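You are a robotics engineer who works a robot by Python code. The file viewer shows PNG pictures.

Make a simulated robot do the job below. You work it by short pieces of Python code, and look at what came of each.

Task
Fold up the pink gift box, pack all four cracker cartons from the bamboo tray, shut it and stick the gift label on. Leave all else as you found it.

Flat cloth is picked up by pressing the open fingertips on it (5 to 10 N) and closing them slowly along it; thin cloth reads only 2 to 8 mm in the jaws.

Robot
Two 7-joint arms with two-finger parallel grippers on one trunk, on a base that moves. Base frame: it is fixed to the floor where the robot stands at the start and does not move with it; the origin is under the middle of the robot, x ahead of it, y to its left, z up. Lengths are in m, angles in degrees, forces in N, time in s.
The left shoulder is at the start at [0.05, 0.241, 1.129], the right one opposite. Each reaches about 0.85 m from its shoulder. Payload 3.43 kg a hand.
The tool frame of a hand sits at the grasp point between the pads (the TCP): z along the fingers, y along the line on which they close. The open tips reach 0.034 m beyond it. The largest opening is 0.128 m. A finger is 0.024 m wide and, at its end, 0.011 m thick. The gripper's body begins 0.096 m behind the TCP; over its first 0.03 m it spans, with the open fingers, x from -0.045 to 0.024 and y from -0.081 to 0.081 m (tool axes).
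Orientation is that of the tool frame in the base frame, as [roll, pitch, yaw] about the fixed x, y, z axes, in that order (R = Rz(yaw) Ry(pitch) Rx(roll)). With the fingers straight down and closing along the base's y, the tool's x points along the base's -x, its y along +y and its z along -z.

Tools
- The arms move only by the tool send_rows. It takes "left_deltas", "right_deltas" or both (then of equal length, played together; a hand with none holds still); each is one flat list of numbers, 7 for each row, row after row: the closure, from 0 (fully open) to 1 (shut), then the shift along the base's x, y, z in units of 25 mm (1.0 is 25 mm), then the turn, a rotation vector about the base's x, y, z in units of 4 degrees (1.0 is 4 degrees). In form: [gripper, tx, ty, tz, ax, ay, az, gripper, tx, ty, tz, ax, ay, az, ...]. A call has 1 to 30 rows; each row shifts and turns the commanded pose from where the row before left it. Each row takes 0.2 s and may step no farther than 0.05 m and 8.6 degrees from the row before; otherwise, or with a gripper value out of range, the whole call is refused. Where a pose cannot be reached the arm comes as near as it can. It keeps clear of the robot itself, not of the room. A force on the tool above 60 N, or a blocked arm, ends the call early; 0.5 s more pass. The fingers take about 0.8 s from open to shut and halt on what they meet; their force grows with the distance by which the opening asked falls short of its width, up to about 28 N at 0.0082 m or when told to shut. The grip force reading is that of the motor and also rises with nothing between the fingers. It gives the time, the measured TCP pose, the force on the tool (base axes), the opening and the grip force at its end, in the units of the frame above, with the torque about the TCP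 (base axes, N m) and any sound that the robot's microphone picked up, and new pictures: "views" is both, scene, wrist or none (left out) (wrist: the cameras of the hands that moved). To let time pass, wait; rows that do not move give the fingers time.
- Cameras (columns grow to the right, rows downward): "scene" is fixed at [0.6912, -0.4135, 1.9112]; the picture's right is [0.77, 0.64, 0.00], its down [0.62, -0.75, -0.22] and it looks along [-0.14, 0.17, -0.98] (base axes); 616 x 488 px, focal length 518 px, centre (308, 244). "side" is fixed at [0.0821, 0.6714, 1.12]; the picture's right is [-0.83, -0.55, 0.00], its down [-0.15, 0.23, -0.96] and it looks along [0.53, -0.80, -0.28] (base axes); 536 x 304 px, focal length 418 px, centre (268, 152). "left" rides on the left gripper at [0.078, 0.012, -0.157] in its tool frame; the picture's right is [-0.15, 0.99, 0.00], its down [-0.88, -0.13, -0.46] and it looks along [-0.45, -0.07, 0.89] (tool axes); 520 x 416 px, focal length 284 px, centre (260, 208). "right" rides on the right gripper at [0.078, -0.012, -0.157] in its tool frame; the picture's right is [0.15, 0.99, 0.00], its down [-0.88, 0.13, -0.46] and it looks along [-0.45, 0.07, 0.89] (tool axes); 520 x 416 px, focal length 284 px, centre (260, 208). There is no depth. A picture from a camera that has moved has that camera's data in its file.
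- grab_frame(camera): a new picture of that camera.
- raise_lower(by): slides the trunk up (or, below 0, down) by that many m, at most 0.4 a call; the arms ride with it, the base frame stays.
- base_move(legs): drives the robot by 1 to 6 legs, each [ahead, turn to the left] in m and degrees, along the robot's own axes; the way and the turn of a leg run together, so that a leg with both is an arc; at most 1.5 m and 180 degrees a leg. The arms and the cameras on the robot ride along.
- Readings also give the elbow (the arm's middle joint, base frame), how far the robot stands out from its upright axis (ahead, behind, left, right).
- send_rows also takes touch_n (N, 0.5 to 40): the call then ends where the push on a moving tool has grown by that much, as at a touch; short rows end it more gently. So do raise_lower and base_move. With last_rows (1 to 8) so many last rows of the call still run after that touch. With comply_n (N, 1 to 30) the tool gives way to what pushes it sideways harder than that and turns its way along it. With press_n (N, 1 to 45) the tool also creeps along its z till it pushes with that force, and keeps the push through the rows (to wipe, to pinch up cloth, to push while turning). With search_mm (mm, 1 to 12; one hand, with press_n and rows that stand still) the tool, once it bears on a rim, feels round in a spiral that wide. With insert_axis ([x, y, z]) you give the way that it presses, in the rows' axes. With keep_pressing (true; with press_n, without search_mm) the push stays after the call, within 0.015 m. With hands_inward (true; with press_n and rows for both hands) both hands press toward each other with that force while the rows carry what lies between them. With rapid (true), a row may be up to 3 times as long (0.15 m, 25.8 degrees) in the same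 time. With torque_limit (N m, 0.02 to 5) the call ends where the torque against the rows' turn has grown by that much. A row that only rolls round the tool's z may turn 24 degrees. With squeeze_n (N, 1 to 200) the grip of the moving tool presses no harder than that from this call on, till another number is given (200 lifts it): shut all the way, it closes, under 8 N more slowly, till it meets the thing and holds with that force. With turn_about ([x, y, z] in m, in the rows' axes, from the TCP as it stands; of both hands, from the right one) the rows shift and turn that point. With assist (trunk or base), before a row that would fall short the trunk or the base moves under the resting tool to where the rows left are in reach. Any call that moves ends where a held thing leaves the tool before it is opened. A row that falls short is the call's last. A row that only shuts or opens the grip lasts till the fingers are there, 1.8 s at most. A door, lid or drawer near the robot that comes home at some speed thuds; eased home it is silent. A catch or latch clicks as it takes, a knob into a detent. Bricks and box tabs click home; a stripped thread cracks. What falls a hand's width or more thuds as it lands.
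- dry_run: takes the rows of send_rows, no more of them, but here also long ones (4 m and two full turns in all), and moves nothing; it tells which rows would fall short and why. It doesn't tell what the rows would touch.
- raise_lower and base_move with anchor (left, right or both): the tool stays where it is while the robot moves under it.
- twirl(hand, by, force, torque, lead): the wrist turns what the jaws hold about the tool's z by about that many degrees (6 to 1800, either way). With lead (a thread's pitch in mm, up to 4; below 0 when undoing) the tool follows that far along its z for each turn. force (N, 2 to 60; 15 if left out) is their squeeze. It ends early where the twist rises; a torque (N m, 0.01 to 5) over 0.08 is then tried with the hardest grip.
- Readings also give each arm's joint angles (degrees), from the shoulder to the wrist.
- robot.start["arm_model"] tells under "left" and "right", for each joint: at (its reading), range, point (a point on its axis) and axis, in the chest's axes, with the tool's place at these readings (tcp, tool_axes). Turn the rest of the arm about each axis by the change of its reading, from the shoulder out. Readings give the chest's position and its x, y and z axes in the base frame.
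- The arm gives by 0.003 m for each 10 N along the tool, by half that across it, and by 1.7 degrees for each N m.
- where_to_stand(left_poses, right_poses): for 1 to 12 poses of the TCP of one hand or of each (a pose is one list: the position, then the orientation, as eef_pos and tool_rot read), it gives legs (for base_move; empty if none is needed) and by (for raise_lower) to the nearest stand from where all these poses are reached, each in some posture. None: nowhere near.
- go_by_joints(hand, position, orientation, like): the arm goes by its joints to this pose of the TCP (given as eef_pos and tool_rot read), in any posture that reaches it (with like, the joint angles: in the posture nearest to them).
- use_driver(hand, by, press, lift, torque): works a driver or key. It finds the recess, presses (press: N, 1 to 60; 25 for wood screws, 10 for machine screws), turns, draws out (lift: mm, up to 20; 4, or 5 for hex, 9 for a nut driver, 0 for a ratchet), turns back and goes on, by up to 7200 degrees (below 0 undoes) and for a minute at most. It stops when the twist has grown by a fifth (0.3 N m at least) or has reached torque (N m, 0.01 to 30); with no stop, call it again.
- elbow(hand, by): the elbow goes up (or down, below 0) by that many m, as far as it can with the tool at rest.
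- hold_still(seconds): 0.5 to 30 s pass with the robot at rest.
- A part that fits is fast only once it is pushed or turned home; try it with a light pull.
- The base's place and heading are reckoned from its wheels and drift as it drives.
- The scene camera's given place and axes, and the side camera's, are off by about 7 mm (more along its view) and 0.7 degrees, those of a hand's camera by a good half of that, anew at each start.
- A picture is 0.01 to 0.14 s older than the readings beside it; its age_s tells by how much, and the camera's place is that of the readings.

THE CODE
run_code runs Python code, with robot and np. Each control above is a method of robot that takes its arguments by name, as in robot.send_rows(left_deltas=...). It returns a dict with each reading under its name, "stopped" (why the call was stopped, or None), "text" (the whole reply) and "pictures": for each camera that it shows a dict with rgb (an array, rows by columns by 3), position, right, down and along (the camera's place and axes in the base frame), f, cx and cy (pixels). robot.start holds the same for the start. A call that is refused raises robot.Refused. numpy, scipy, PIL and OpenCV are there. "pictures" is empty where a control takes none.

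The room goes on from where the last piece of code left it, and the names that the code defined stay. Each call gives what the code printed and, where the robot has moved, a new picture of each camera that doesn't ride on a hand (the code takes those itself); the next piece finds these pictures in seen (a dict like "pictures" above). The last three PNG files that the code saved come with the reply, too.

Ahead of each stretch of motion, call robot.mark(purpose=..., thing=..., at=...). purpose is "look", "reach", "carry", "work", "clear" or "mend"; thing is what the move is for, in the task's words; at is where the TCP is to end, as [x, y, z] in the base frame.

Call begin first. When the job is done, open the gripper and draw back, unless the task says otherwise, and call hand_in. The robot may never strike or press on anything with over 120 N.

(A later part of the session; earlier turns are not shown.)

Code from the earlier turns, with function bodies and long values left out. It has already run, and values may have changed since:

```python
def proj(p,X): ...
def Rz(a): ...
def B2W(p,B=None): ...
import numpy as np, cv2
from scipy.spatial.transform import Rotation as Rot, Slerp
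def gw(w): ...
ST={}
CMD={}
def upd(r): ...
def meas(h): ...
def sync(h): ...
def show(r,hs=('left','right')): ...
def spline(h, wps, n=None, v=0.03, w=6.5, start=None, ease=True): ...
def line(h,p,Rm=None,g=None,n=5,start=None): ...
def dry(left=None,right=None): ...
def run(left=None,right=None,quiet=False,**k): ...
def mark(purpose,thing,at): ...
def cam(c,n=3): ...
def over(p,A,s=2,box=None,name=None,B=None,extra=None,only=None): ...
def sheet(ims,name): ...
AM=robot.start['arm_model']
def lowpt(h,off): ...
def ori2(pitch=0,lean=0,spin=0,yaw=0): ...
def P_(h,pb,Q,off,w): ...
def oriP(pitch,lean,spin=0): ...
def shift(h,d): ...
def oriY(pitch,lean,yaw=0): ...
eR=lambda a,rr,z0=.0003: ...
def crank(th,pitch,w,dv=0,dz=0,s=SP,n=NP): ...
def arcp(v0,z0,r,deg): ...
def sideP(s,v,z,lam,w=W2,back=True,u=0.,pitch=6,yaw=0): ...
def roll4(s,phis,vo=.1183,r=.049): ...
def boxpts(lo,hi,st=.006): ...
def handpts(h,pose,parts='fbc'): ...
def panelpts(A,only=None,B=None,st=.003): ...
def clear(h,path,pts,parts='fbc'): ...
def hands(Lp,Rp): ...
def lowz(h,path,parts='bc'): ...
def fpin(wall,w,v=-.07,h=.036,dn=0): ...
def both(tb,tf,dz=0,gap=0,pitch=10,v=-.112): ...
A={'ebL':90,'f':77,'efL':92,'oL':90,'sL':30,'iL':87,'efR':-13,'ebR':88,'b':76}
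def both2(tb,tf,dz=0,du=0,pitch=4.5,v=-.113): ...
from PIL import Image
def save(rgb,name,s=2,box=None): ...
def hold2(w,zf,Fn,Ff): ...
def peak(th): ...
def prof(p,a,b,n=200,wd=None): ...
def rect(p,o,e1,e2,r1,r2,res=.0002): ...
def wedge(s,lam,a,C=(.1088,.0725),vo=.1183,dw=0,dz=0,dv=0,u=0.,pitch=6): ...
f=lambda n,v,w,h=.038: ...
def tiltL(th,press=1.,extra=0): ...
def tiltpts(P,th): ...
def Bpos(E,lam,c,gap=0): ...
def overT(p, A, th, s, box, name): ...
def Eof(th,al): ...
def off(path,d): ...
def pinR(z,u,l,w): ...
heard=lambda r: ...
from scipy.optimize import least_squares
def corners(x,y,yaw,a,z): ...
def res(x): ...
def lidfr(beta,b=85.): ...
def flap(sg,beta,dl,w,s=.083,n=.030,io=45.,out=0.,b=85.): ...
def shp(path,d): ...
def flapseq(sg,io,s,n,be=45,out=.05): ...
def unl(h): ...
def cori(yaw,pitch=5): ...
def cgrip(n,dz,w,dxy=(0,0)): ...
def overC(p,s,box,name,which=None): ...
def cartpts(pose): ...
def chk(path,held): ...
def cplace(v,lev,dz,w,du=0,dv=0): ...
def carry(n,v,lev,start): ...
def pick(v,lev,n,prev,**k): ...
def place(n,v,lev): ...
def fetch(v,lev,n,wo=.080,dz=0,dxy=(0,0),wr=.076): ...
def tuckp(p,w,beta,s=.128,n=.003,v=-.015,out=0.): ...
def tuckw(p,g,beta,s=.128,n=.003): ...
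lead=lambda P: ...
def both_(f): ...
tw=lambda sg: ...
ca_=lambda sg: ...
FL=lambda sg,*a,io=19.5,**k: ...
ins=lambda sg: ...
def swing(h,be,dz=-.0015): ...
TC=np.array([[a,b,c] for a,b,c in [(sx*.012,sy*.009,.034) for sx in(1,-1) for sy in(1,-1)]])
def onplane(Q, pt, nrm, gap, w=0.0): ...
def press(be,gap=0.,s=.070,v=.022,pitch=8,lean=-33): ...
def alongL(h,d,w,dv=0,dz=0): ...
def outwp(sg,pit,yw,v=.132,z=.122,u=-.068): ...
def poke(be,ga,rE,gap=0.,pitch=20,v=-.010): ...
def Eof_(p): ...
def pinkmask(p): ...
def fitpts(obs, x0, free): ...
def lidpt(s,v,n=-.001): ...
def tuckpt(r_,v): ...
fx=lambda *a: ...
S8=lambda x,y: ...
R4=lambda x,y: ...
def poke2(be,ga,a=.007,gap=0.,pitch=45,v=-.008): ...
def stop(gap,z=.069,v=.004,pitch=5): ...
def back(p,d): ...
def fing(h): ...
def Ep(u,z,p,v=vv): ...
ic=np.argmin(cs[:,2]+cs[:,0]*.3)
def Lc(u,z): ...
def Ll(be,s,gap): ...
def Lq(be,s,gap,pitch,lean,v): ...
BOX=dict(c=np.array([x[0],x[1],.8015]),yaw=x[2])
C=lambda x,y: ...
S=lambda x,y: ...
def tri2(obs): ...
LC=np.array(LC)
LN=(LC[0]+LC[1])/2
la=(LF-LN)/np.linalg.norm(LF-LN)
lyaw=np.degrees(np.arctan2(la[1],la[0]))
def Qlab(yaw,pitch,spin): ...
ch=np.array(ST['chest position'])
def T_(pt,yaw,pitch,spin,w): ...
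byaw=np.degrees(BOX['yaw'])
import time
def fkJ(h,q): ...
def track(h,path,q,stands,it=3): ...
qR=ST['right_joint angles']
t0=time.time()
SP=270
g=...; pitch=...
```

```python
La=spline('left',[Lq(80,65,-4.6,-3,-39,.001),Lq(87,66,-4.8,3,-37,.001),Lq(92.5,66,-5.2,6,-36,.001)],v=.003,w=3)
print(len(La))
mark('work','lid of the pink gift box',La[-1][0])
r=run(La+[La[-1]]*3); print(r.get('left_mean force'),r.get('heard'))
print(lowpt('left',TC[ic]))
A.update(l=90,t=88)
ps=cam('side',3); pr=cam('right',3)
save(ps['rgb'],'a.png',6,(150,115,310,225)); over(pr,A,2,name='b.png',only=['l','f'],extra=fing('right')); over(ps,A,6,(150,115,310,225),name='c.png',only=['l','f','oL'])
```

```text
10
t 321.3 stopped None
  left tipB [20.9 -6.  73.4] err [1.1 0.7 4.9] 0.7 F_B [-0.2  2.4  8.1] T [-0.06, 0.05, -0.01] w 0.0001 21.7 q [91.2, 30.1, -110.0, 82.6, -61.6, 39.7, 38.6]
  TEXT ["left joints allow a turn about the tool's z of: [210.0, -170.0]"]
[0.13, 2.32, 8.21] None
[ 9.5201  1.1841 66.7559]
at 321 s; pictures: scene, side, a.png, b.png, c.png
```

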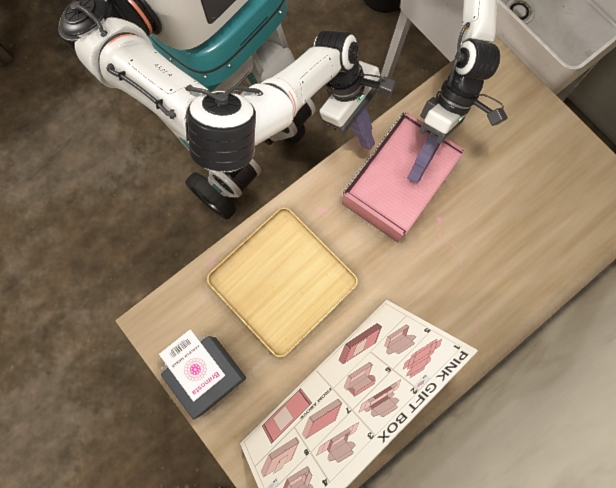

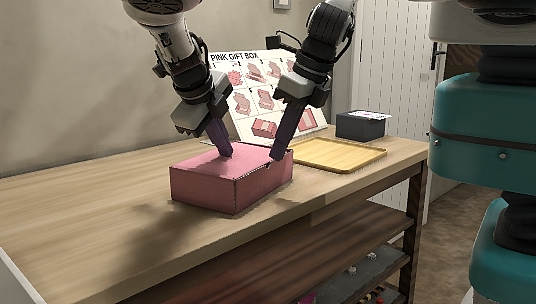

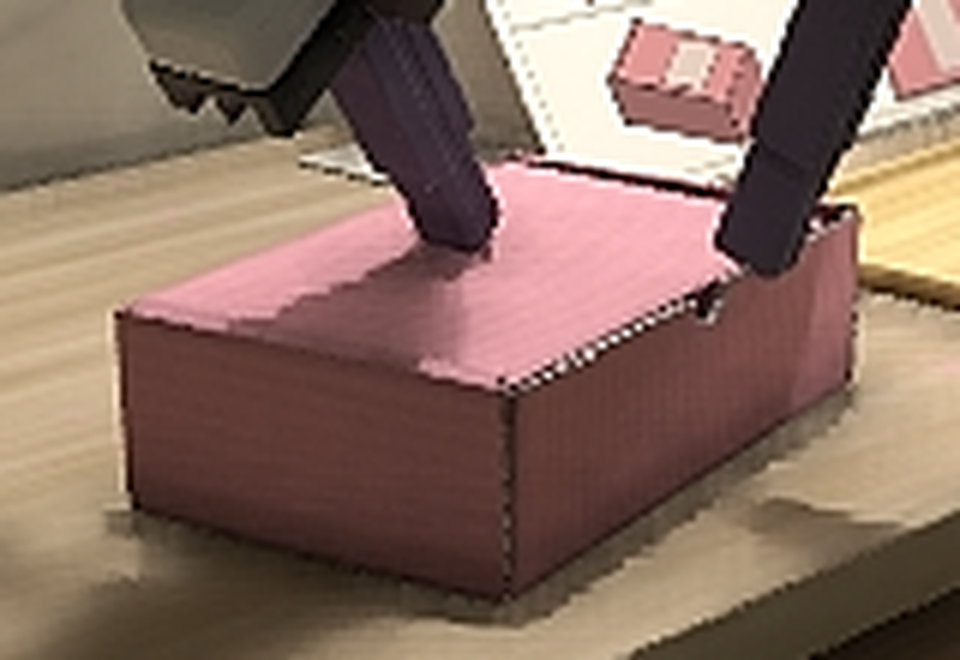

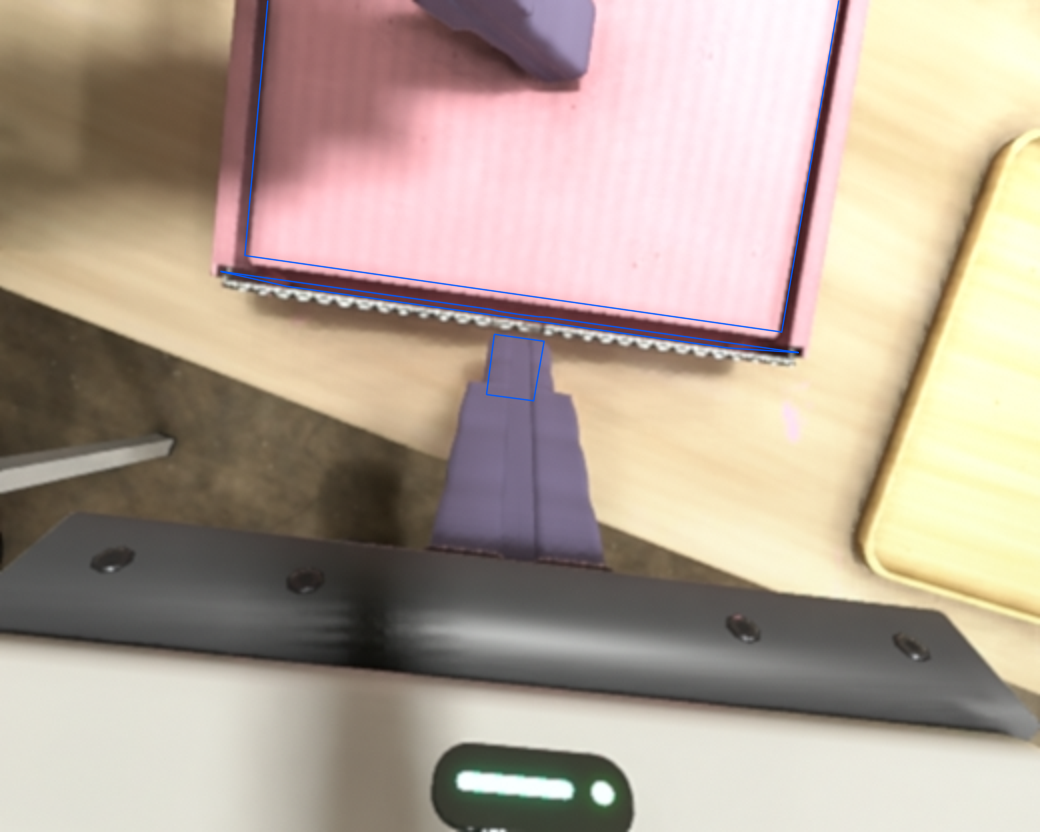

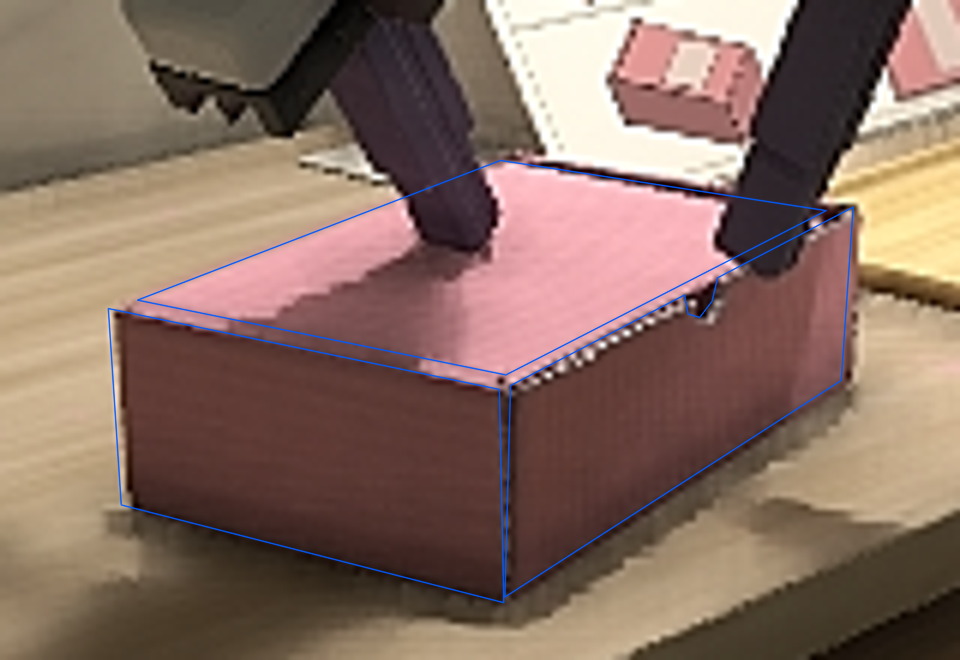

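```python
pL,QL,_=CMD['left']; pR,QR,_=CMD['right']
La=spline('left',[(pL+[0,0,.012],QL,1.),(pL+[.004,.03,.06],ori2(pitch=18,lean=-34,spin=180),1.)],v=.02)
Rb=spline('right',[(pR+[-.008,-.015,.025],ori2(pitch=26,spin=190),1.)],n=len(La))
mark('clear','lid of the pink gift box',La[-1][0])
r=run(La,Rb); print(r.get('heard'))
ps=cam('side',3); pr=cam('right',3)
save(ps['rgb'],'a.png',6,(150,115,310,225)); over(pr,A,2,name='b.png',only=['l','f'])
```

```text
t 323.1 stopped None
  left tipB [ 32.4  25.4 129.3] err [0.9 1.2 0.4] 0.2 F_B [-0.4 -0.4 -1. ] T [-0.02, 0.01, -0.02] w 0.0001 22.0 q [102.9, 36.7, -116.2, 95.8, -73.5, 33.2, 48.3]
  right tipB [-105.6  -15.   108.5] err [0.1 1.5 2.4] 0.2 F_B [-0.3 -0.3 -0.8] T [-0.02, -0.01, -0.01] w 0.0001 21.7 q [113.9, 8.7, -118.5, 118.4, -107.4, 64.8, 101.0]
  TEXT ["left joints allow a turn about the tool's z of: [220.0, -160.0]", "right joints allow a turn about the tool's z of: [100.0, -280.0]"]
None
at 323 s; pictures: scene, side, a.png, b.png
```

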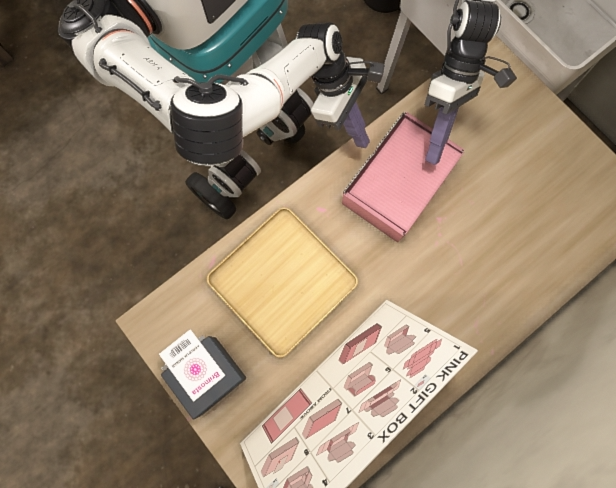

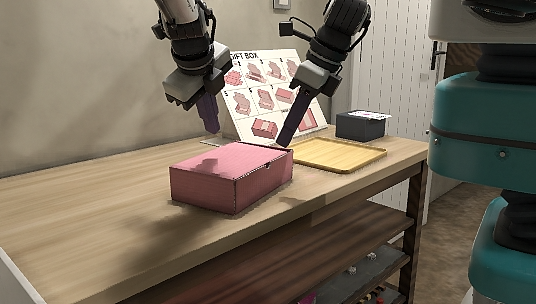

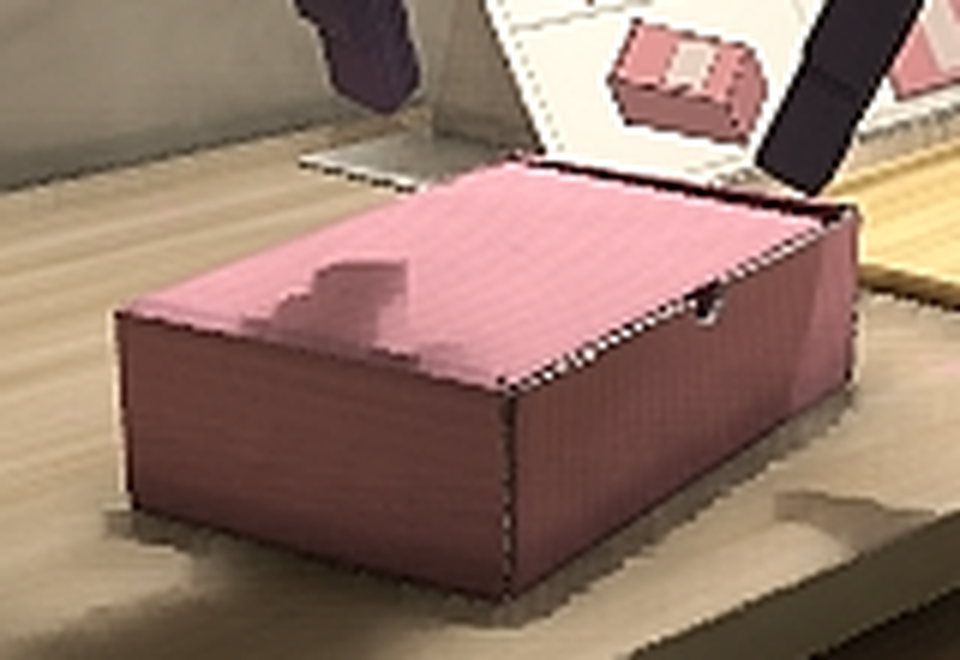

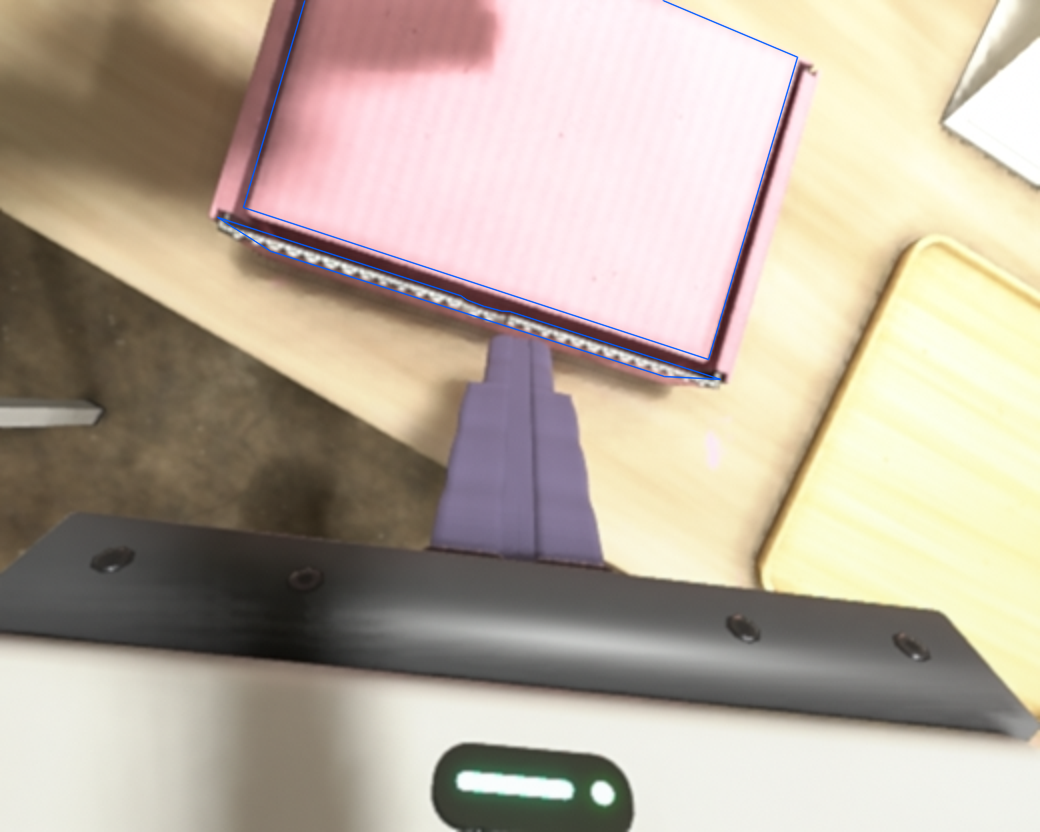

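```python
A.update(l=91,t=87)
qL=ST['left_joint angles']; qR=ST['right_joint angles']; ch=np.array(ST['chest position']); print(ch,ST['left_elbow'],ST['right_elbow'])
for bx,dz in[(-.13,-.22),(-.16,-.22),(-.18,-.22)]:
  c2=ch+[bx,0,dz]
  s0=(CMD['left'][0]+[bx,0,0],CMD['left'][1],1.)
  for yaw,pit_ in[(0,35),(0,45),(-30,35),(-30,45)]:
    pts=[T_(B2W(np.array(a)),byaw+yaw,pit_,180,0) for a in([.05,-.021,.09],[.055,-.05,.07],[-.055,-.05,.07],[-.055,.01,.07])]
    path=[s0]*4+spline('left',pts,n=20,start=s0,ease=False)
    o=track('left',path,qL,[(ch+[bx,0,dz*min(1,(i+1)/4)],0) for i in range(24)]); qs=np.array([a[0] for a in o])
    print(bx,yaw,pit_,'err',round(max(a[1] for a in o),1),'margin',round(min(a[2] for a in o)),qs[3].round(),qs[qs[:,3].argmin()].round(),np.array([a[3] for a in o]).min(0).round(2))
  pitch=68; g=T_(LN+la*.016,lyaw,pitch,SP,.03); s0=(CMD['right'][0]+[bx,0,0],CMD['right'][1],1.)
  p1=spline('right',[T_([.39,-.30,.95],-6,pitch*.7,235,.02),back(g,.05),g],n=16,start=s0,ease=False)
  p2=spline('right',[(g[0]+[0,0,.08],g[1],1),T_([.54,-.3,.97],-4,pitch,SP,0),T_([.56,0,.95],byaw,pitch,SP,0),T_([.555,-.007,.882],byaw,pitch,SP,0)],n=20,start=g,ease=False)
  o=track('right',[s0]*4+p1+p2,qR,[(ch+[bx,0,dz*min(1,(i+1)/4)],0) for i in range(40)]); qs=np.array([a[0] for a in o])
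  print('R',bx,'err',round(max(a[1] for a in o),1),'margin',[round(a[2]) for a in o],qs[3].round(),qs[19].round(),qs[-1].round())
```

```text
[0.0656 0.0001 1.1898] [0.3702, 0.4125, 1.2365] [0.4067, -0.268, 1.3088]
-0.13 0 35 err 0.0 margin 9 [ 119.   36. -101.   87.  -59.   61.   48.] [ 109.  -14. -109.   30.  -87.   71.   50.] [0.22 0.15 1.06]
-0.13 0 45 err 0.0 margin 17 [ 119.   36. -101.   87.  -59.   61.   48.] [ 112.   -6. -112.   53. -100.   64.   69.] [0.22 0.19 1.08]
-0.13 -30 35 err 0.0 margin 24 [ 119.   36. -101.   87.  -59.   61.   48.] [ 108.    1. -102.   44.  -80.   61.   18.] [0.22 0.23 1.06]
-0.13 -30 45 err 0.0 margin 33 [ 119.   36. -101.   87.  -59.   61.   48.] [ 109.   10. -105.   64.  -91.   49.   34.] [0.22 0.28 1.06]
R -0.13 err 0.0 margin [25, 26, 30, 34, 30, 26, 22, 18, 14, 11, 9, 8, 7, 8, 10, 13, 17, 20, 23, 30, 31, 32, 32, 30, 28, 25, 23, 21, 21, 20, 21, 22, 25, 26, 26, 26, 26, 26, 23, 17] [132.  17. -97. 109. -76.  81.  76.] [ 120.  105. -113.  114. -129.   37.  -53.] [ 108.   17. -106.  109. -147.   79.   12.]
-0.16 0 35 err 45.1 margin 0 [ 119.   36. -101.   87.  -59.   61.   48.] [ 105.  -23. -108.    2.  -83.   72.   31.] [0.19 0.1  1.02]
-0.16 0 45 err 0.0 margin 12 [ 119.   36. -101.   87.  -59.   61.   48.] [ 108.  -11. -111.   39.  -98.   63.   60.] [0.19 0.16 1.06]
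-0.16 -30 35 err 0.0 margin 14 [ 119.   36. -101.   87.  -59.   61.   48.] [ 104.   -9. -100.   20.  -76.   64.    4.] [0.19 0.17 1.04]
-0.16 -30 45 err 0.0 margin 29 [ 119.   36. -101.   87.  -59.   61.   48.] [ 106.    6. -103.   52.  -87.   49.   24.] [0.19 0.25 1.05]
R -0.16 err 0.0 margin [25, 26, 30, 34, 31, 28, 24, 21, 18, 15, 14, 13, 13, 13, 15, 18, 21, 24, 28, 33, 36, 37, 37, 36, 33, 31, 28, 27, 27, 27, 26, 25, 25, 25, 25, 25, 25, 25, 22, 17] [132.  17. -97. 109. -76.  81.  76.] [ 117.   98. -113.  109. -131.   35.  -48.] [ 107.   16. -106.  103. -147.   75.    9.]
-0.18 0 35 err 1164.3 margin 0 [ 119.   36. -101.   87.  -59.   61.   48.] [ 101.  -23. -105.    2.  -77.   75.   12.] [-0.33  0.1   0.87]
-0.18 0 45 err 0.0 margin 5 [ 119.   36. -101.   87.  -59.   61.   48.] [ 104.  -18. -110.   22.  -96.   62.   50.] [0.17 0.13 1.03]
-0.18 -30 35 err 580.0 margin 0 [ 119.   36. -101.   87.  -59.   61.   48.] [100. -23. -95.   2. -70.  71. -23.] [-0.03  0.1   1.03]
-0.18 -30 45 err 0.0 margin 24 [ 119.   36. -101.   87.  -59.   61.   48.] [ 104.    1. -102.   41.  -84.   49.   17.] [0.17 0.23 1.04]
R -0.18 err 0.0 margin [25, 26, 30, 34, 32, 29, 26, 23, 21, 18, 17, 16, 16, 17, 18, 21, 24, 27, 31, 32, 39, 40, 41, 39, 37, 34, 33, 31, 29, 28, 26, 25, 25, 24, 24, 25, 25, 25, 22, 17] [132.  17. -97. 109. -76.  81.  76.] [ 115.   94. -112.  106. -132.   33.  -45.] [ 106.   16. -106.   98. -147.   72.    7.]
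at 323 s; pictures: none, as the robot has not moved
```

```python
pitch=68; g=T_(LN+la*.016,lyaw,pitch,SP,.03)
mark('reach','gift label',back(g,.05)[0])
r=robot.base_move(legs=[[-0.16,0]]); upd(r); sync('left'); sync('right'); show(r)
if not r['stopped']:
    r=robot.raise_lower(by=-0.22,anchor='both'); upd(r); sync('left'); sync('right'); show(r)
print(ST['robot x, y, heading'],ST['chest position'],ST['left_elbow'],ST['right_elbow'])
```

```text
t 324.4 stopped None
  left tipB [-131.6   38.2  131.5] err [0. 0. 0.] 0.0 F_B [-0.7  0.9  1.1] T [0.03, -0.05, 0.01] w 0.0001 22.3 q [103.0, 36.7, -116.3, 95.8, -73.7, 33.1, 48.5]
  right tipB [-267.    -5.6  109.4] err [0. 0. 0.] 0.0 F_B [-0.2  0.   0. ] T [0.0, -0.04, 0.01] w 0.0001 21.8 q [113.9, 8.6, -118.5, 118.5, -107.5, 64.8, 101.1]
t 328.2 stopped None
  left tipB [-129.6   37.2  131.1] err [0. 0. 0.] 0.0 F_B [ 0.2  0.4 -0.4] T [-0.03, -0.02, -0.04] w 0.0001 22.4 q [121.3, 35.5, -103.7, 87.1, -56.5, 59.1, 46.0]
  right tipB [-266.3   -4.5  108.5] err [0. 0. 0.] 0.0 F_B [-0.9 -0.8 -0.9] T [0.03, -0.03, -0.02] w 0.0001 22.3 q [133.2, 16.8, -98.2, 108.3, -75.3, 80.5, 76.1]
[-0.0967, 0.0013, 0.4] [-0.0974, -0.0003, 0.9692] [0.1791, 0.4058, 1.1031] [0.1766, -0.31, 1.1742]
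at 328 s; pictures: scene, side
```

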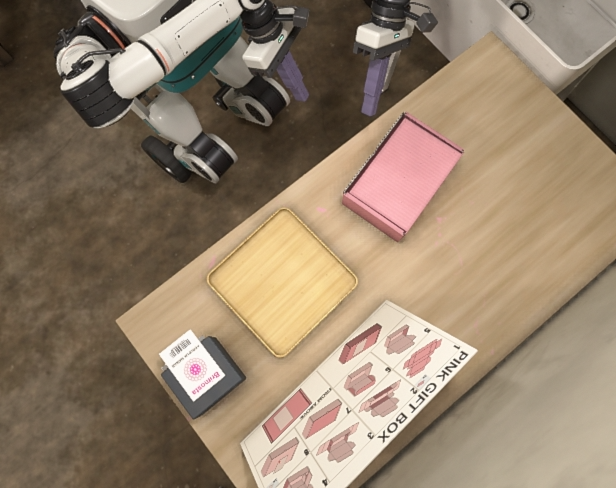

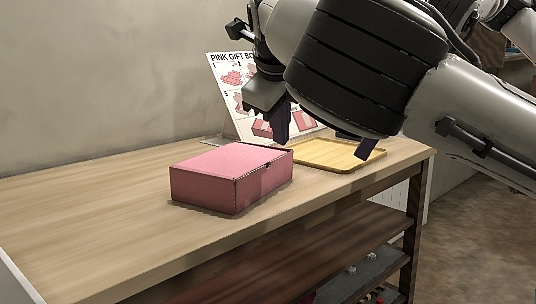

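```python
pc=cam('scene',5); pr=cam('right',3); pl=cam('left',3)
sheet([over(pc,A,5,(265,50,400,130),only=['l'],extra=fing('right')+fing('left')),over(pc,A,3,(335,105,470,245),only=['l','f','sL','sR'])],'a.png')
over(pr,A,2,name='b.png',only=['l','f','sL','sR']); over(pl,A,2,name='c.png',only=['l','f','sL','sR'])
g=T_(LN+la*.016,lyaw,pitch,SP,.03)
wp=[T_([.39,-.28,.935],-6,pitch*.66,232,.02),back(g,.05),g,(g[0]+[0,0,.08],g[1],1),T_([.54,-.3,.97],-4,pitch,SP,0),T_([.56,0,.95],byaw,pitch,SP,0),T_([.555,-.007,.882],byaw,pitch,SP,0)]
r=dry(right=spline('right',wp[:3],n=20,ease=False))
r=dry(right=spline('right',wp,n=30,ease=False))
```

```text
DRY every row is in reach
DRY every row is in reach
at 328 s; pictures: scene, side, a.png, b.png, c.png
```

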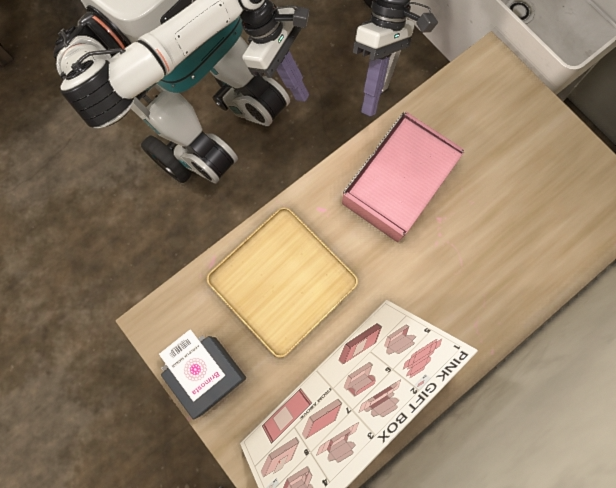

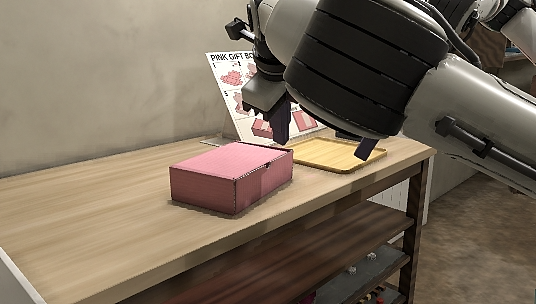

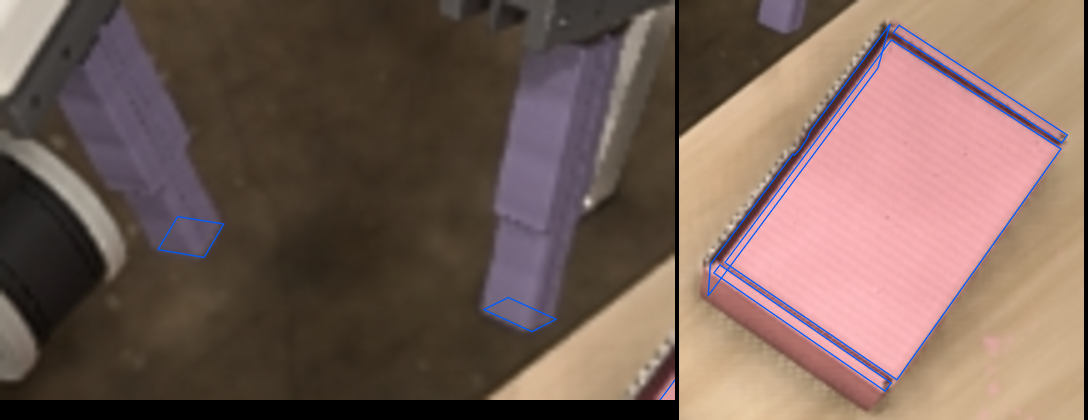

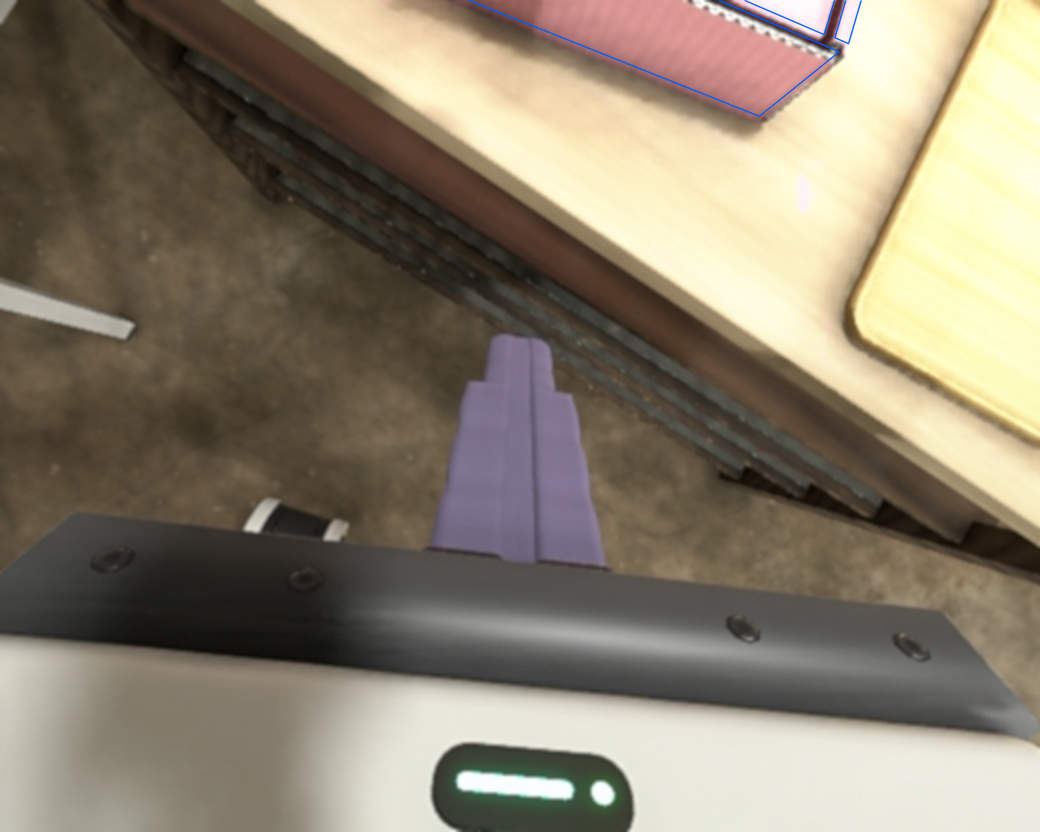

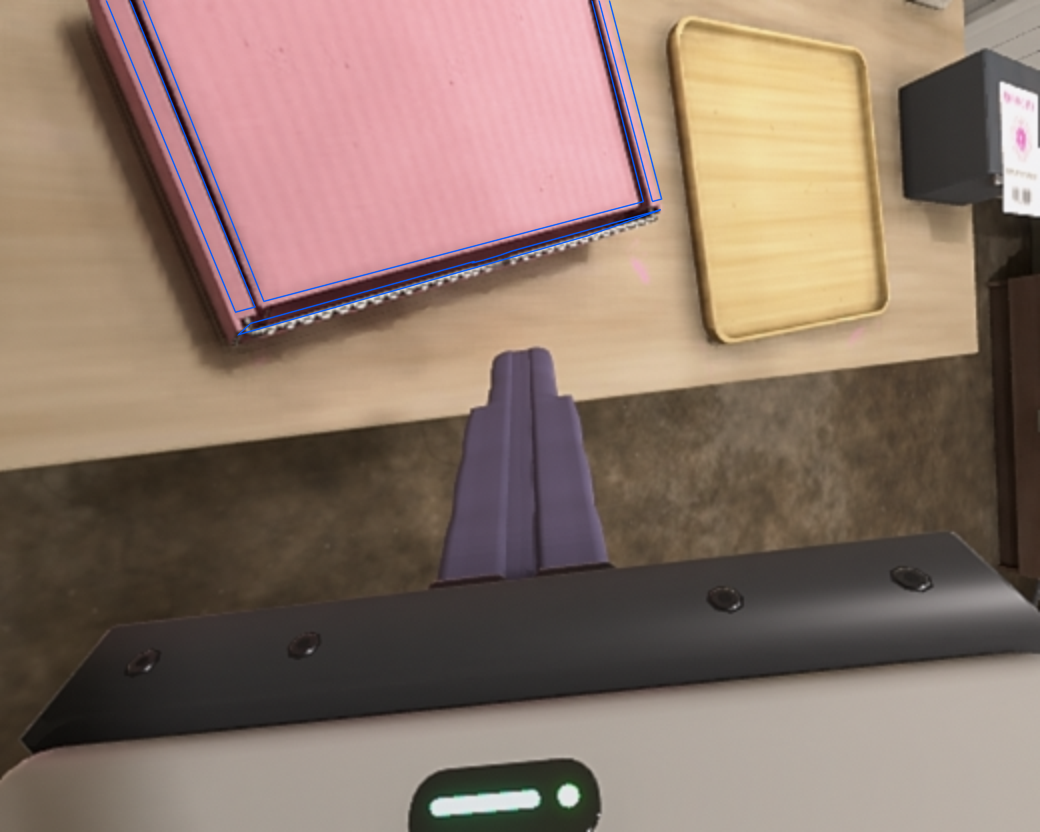

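```python
Ra=spline('right',[T_([.39,-.28,.94],-6,pitch*.66,232,.02),off([back(g,.05)],[0,0,-1])[0]],v=.04,w=7)
def LT(u,v,z,yaw=-45,pit=42): return T_(B2W(np.array([u,v,z])/1000),byaw+yaw,pit,180,0)[:2]+(1.0,)
La=spline('left',[LT(35,70,135)],n=len(Ra))
print(len(Ra),min(hands(La,Ra)),lowz('right',Ra,'fbc'),lowz('left',La,'fbc')); r=dry(La,Ra)
if 'short' not in r['text']:
    mark('reach','gift label',Ra[-1][0]); r=run(La,Ra+[Ra[-1]])
    def fing2(h):
        p,Q=meas(h); w=ST[h+'_grip_width']/2
        return [np.array([[.012,s*w,.034],[.012,s*(w+.009),.034],[-.012,s*(w+.009),.034],[-.012,s*w,.034]])@Q.T+p for s in(1,-1)]
    LQ=LC.copy(); LQ[:,2]=.874
    pr=cam('right',4); pc=cam('scene',4); ps=cam('side',4)
    over(pr,None,2,name='a.png',extra=[LQ]+fing2('right')); over(pc,None,6,(120,280,260,425),name='b.png',extra=[LQ]+fing2('right'))
```

```text
18 64 [107, 111, 115, 118, 120, 121, 122, 122, 121, 120, 116, 111, 105, 97, 89, 81, 73, 63] [121, 121, 121, 121, 121, 121, 121, 122, 122, 122, 123, 123, 124, 124, 125, 125, 126, 126]
DRY every row is in reach
t 332.4 stopped None
  left tipB [ 35.2  69.7 133.2] err [ 0.1 -0.4 -1.8] 0.4 F_B [-0.7  0.5 -0.1] T [0.01, -0.01, 0.0] w 0.0001 21.8 q [111.0, 21.7, -98.1, 52.3, -66.5, 60.4, -11.6]
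  right tipB [-200.4 -553.1   88.8] err [-0.3 -0.5 -1.5] 0.3 F_B [-0.  -0.4  0.4] T [0.0, 0.02, 0.01] w 0.0293 0.1 q [128.8, 108.1, -115.1, 117.7, -125.3, 44.0, -58.0]
  TEXT ["left joints allow a turn about the tool's z of: [160.0, -190.0]", "right joints allow a turn about the tool's z of: [240.0, -120.0]"]
at 332 s; pictures: scene, side, a.png, b.png
```

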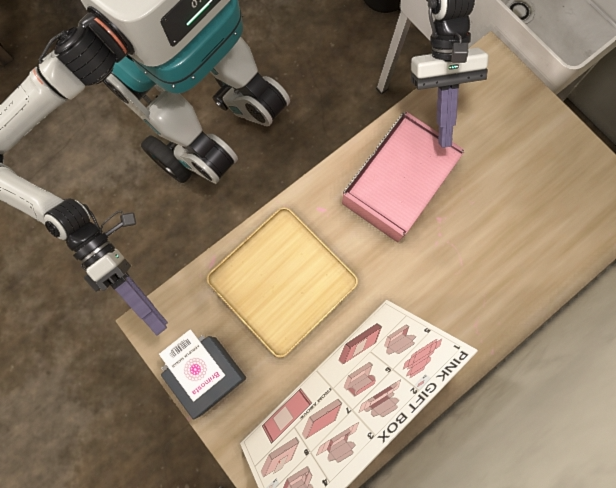

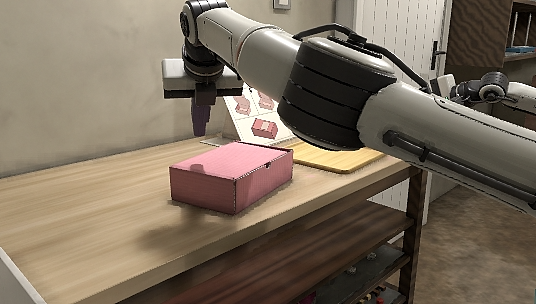

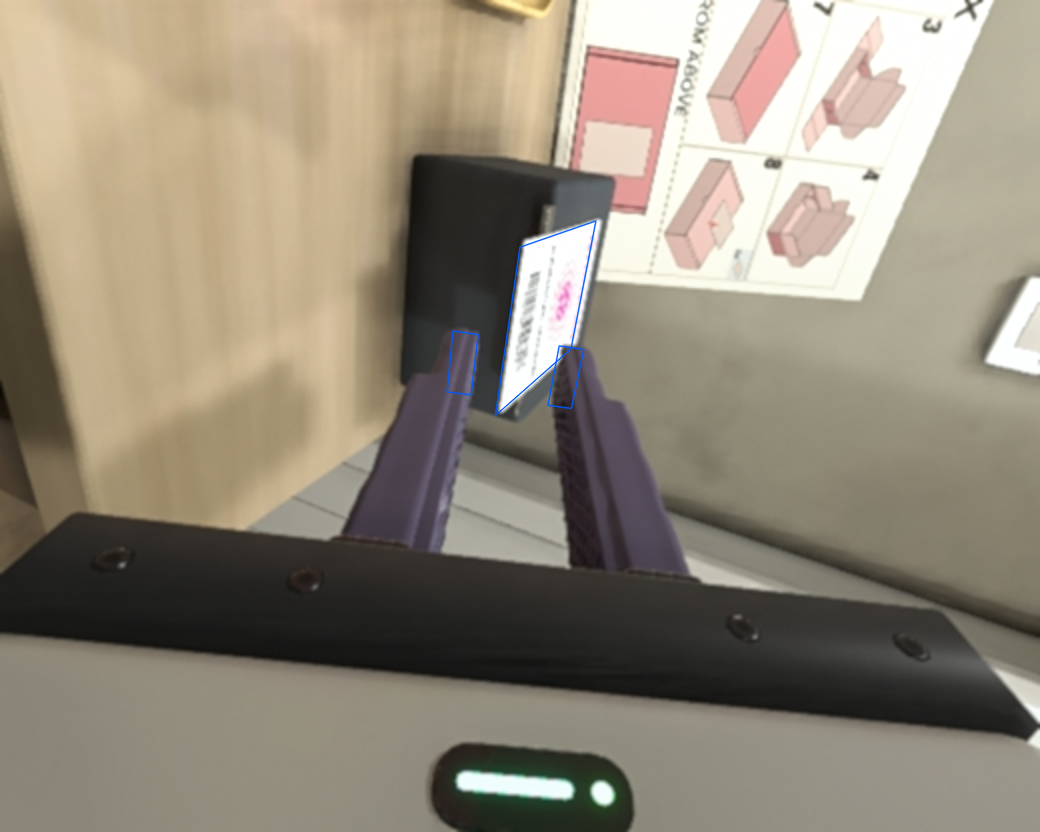

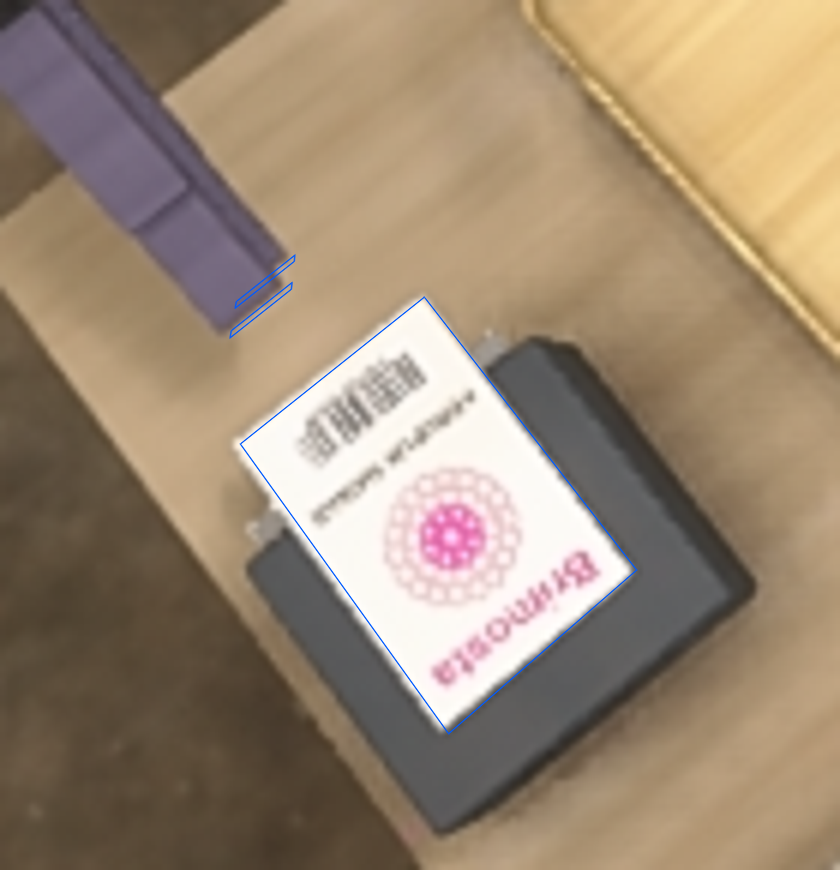

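```python
pr=cam('right',8)
Image.fromarray(np.rot90(np.array(save(pr['rgb'],'a.png',10,(280,10,395,150))))).save('a.png')
over(pr,None,7,(215,95,320,215),name='b.png',extra=[LQ]+fing2('right'))
```

```text
at 332 s; pictures: a.png, b.png
```

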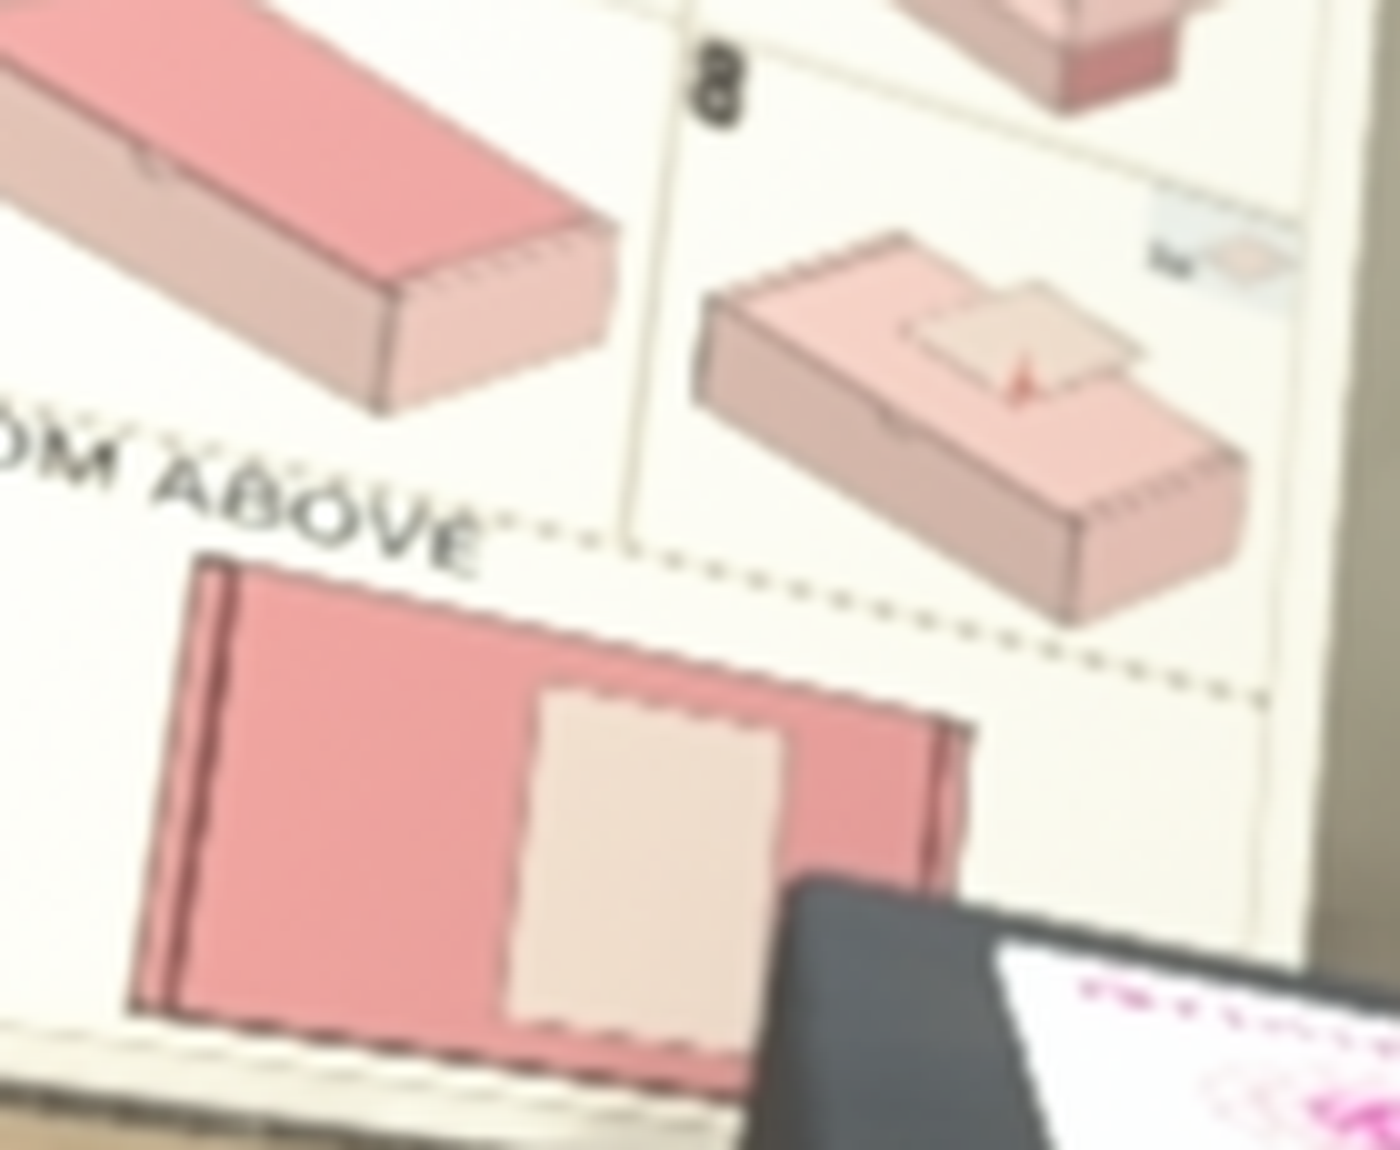

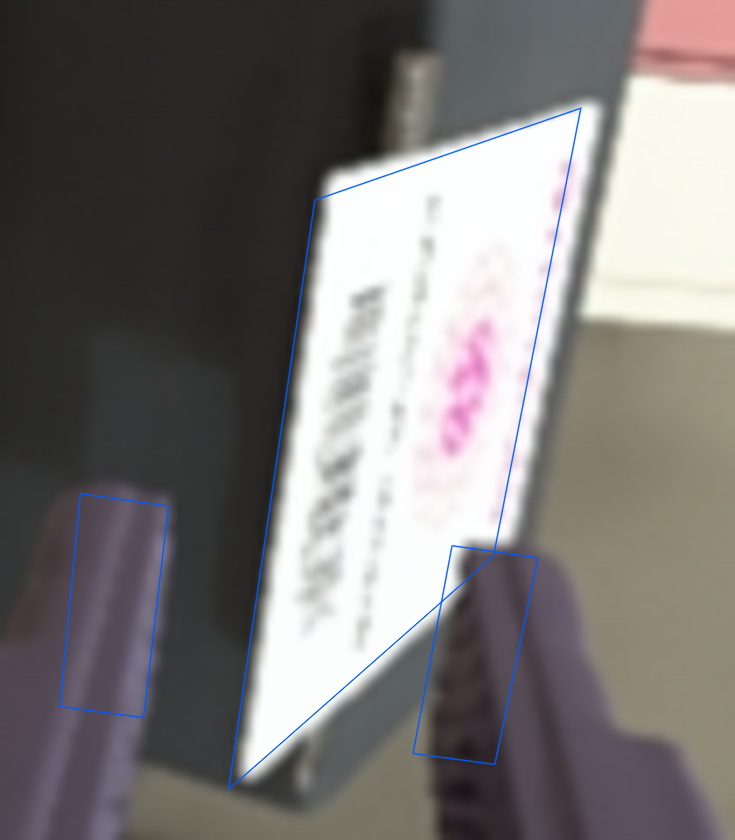

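```python
R7=lambda x,y:np.array([215+x/7,95+y/7])
def labc(x):
    a=np.array([np.cos(x[3]),np.sin(x[3]),0]); b=np.array([-a[1],a[0],0]); n=x[:3]
    return np.array([n+b*.0378,n-b*.0378,n-b*.0378+a*.115,n+b*.0378+a*.115])
x0=np.r_[LN,np.radians(lyaw)]
def rs(x):
    c=labc(x); return np.r_[proj(pr,c[0])-R7(329,176),proj(pr,c[1])-R7(245,783),proj(pr,c[3])-R7(600,102),(x-x0)[:3]/[.003,.003,.001],(x[3]-x0[3])/.005]
o=least_squares(rs,x0,x_scale=[.001,.001,.001,.01]); print(((o.x-x0)*1000).round(1),o.fun.round(1))
LN2=o.x[:3]; g=T_(LN2+la*.016,lyaw,pitch,SP,.026)
g=(g[0]+[0,0,.0012],g[1],g[2])
Rb=spline('right',[g],v=.018)
mark('reach','gift label',g[0]); r=run(right=Rb+[g])
pr=cam('right',4); pc=cam('scene',4)
over(pr,None,4,(180,60,360,260),name='a.png',extra=[labc(o.x)]+fing2('right')); over(pc,None,7,(135,300,255,425),name='b.png',extra=[labc(o.x)]+fing2('right'))
```

```text
[1.5 1.7 1.1 0.3] [ 0.3  0.5 -0.5 -0.7 -1.1 -0.   0.5  0.6  1.1  0.1]
t 333.8 stopped None
  right tipB [-153.  -563.    72.5] err [ 0.6 -0.3 -2.3] 0.3 F_B [0.1 0.7 0.5] T [0.0, 0.01, 0.03] w 0.0263 0.0 q [126.5, 98.5, -120.6, 109.0, -129.8, 36.7, -50.1]
  TEXT ["right joints allow a turn about the tool's z of: [230.0, -120.0]"]
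at 334 s; pictures: scene, side, a.png, b.png
```

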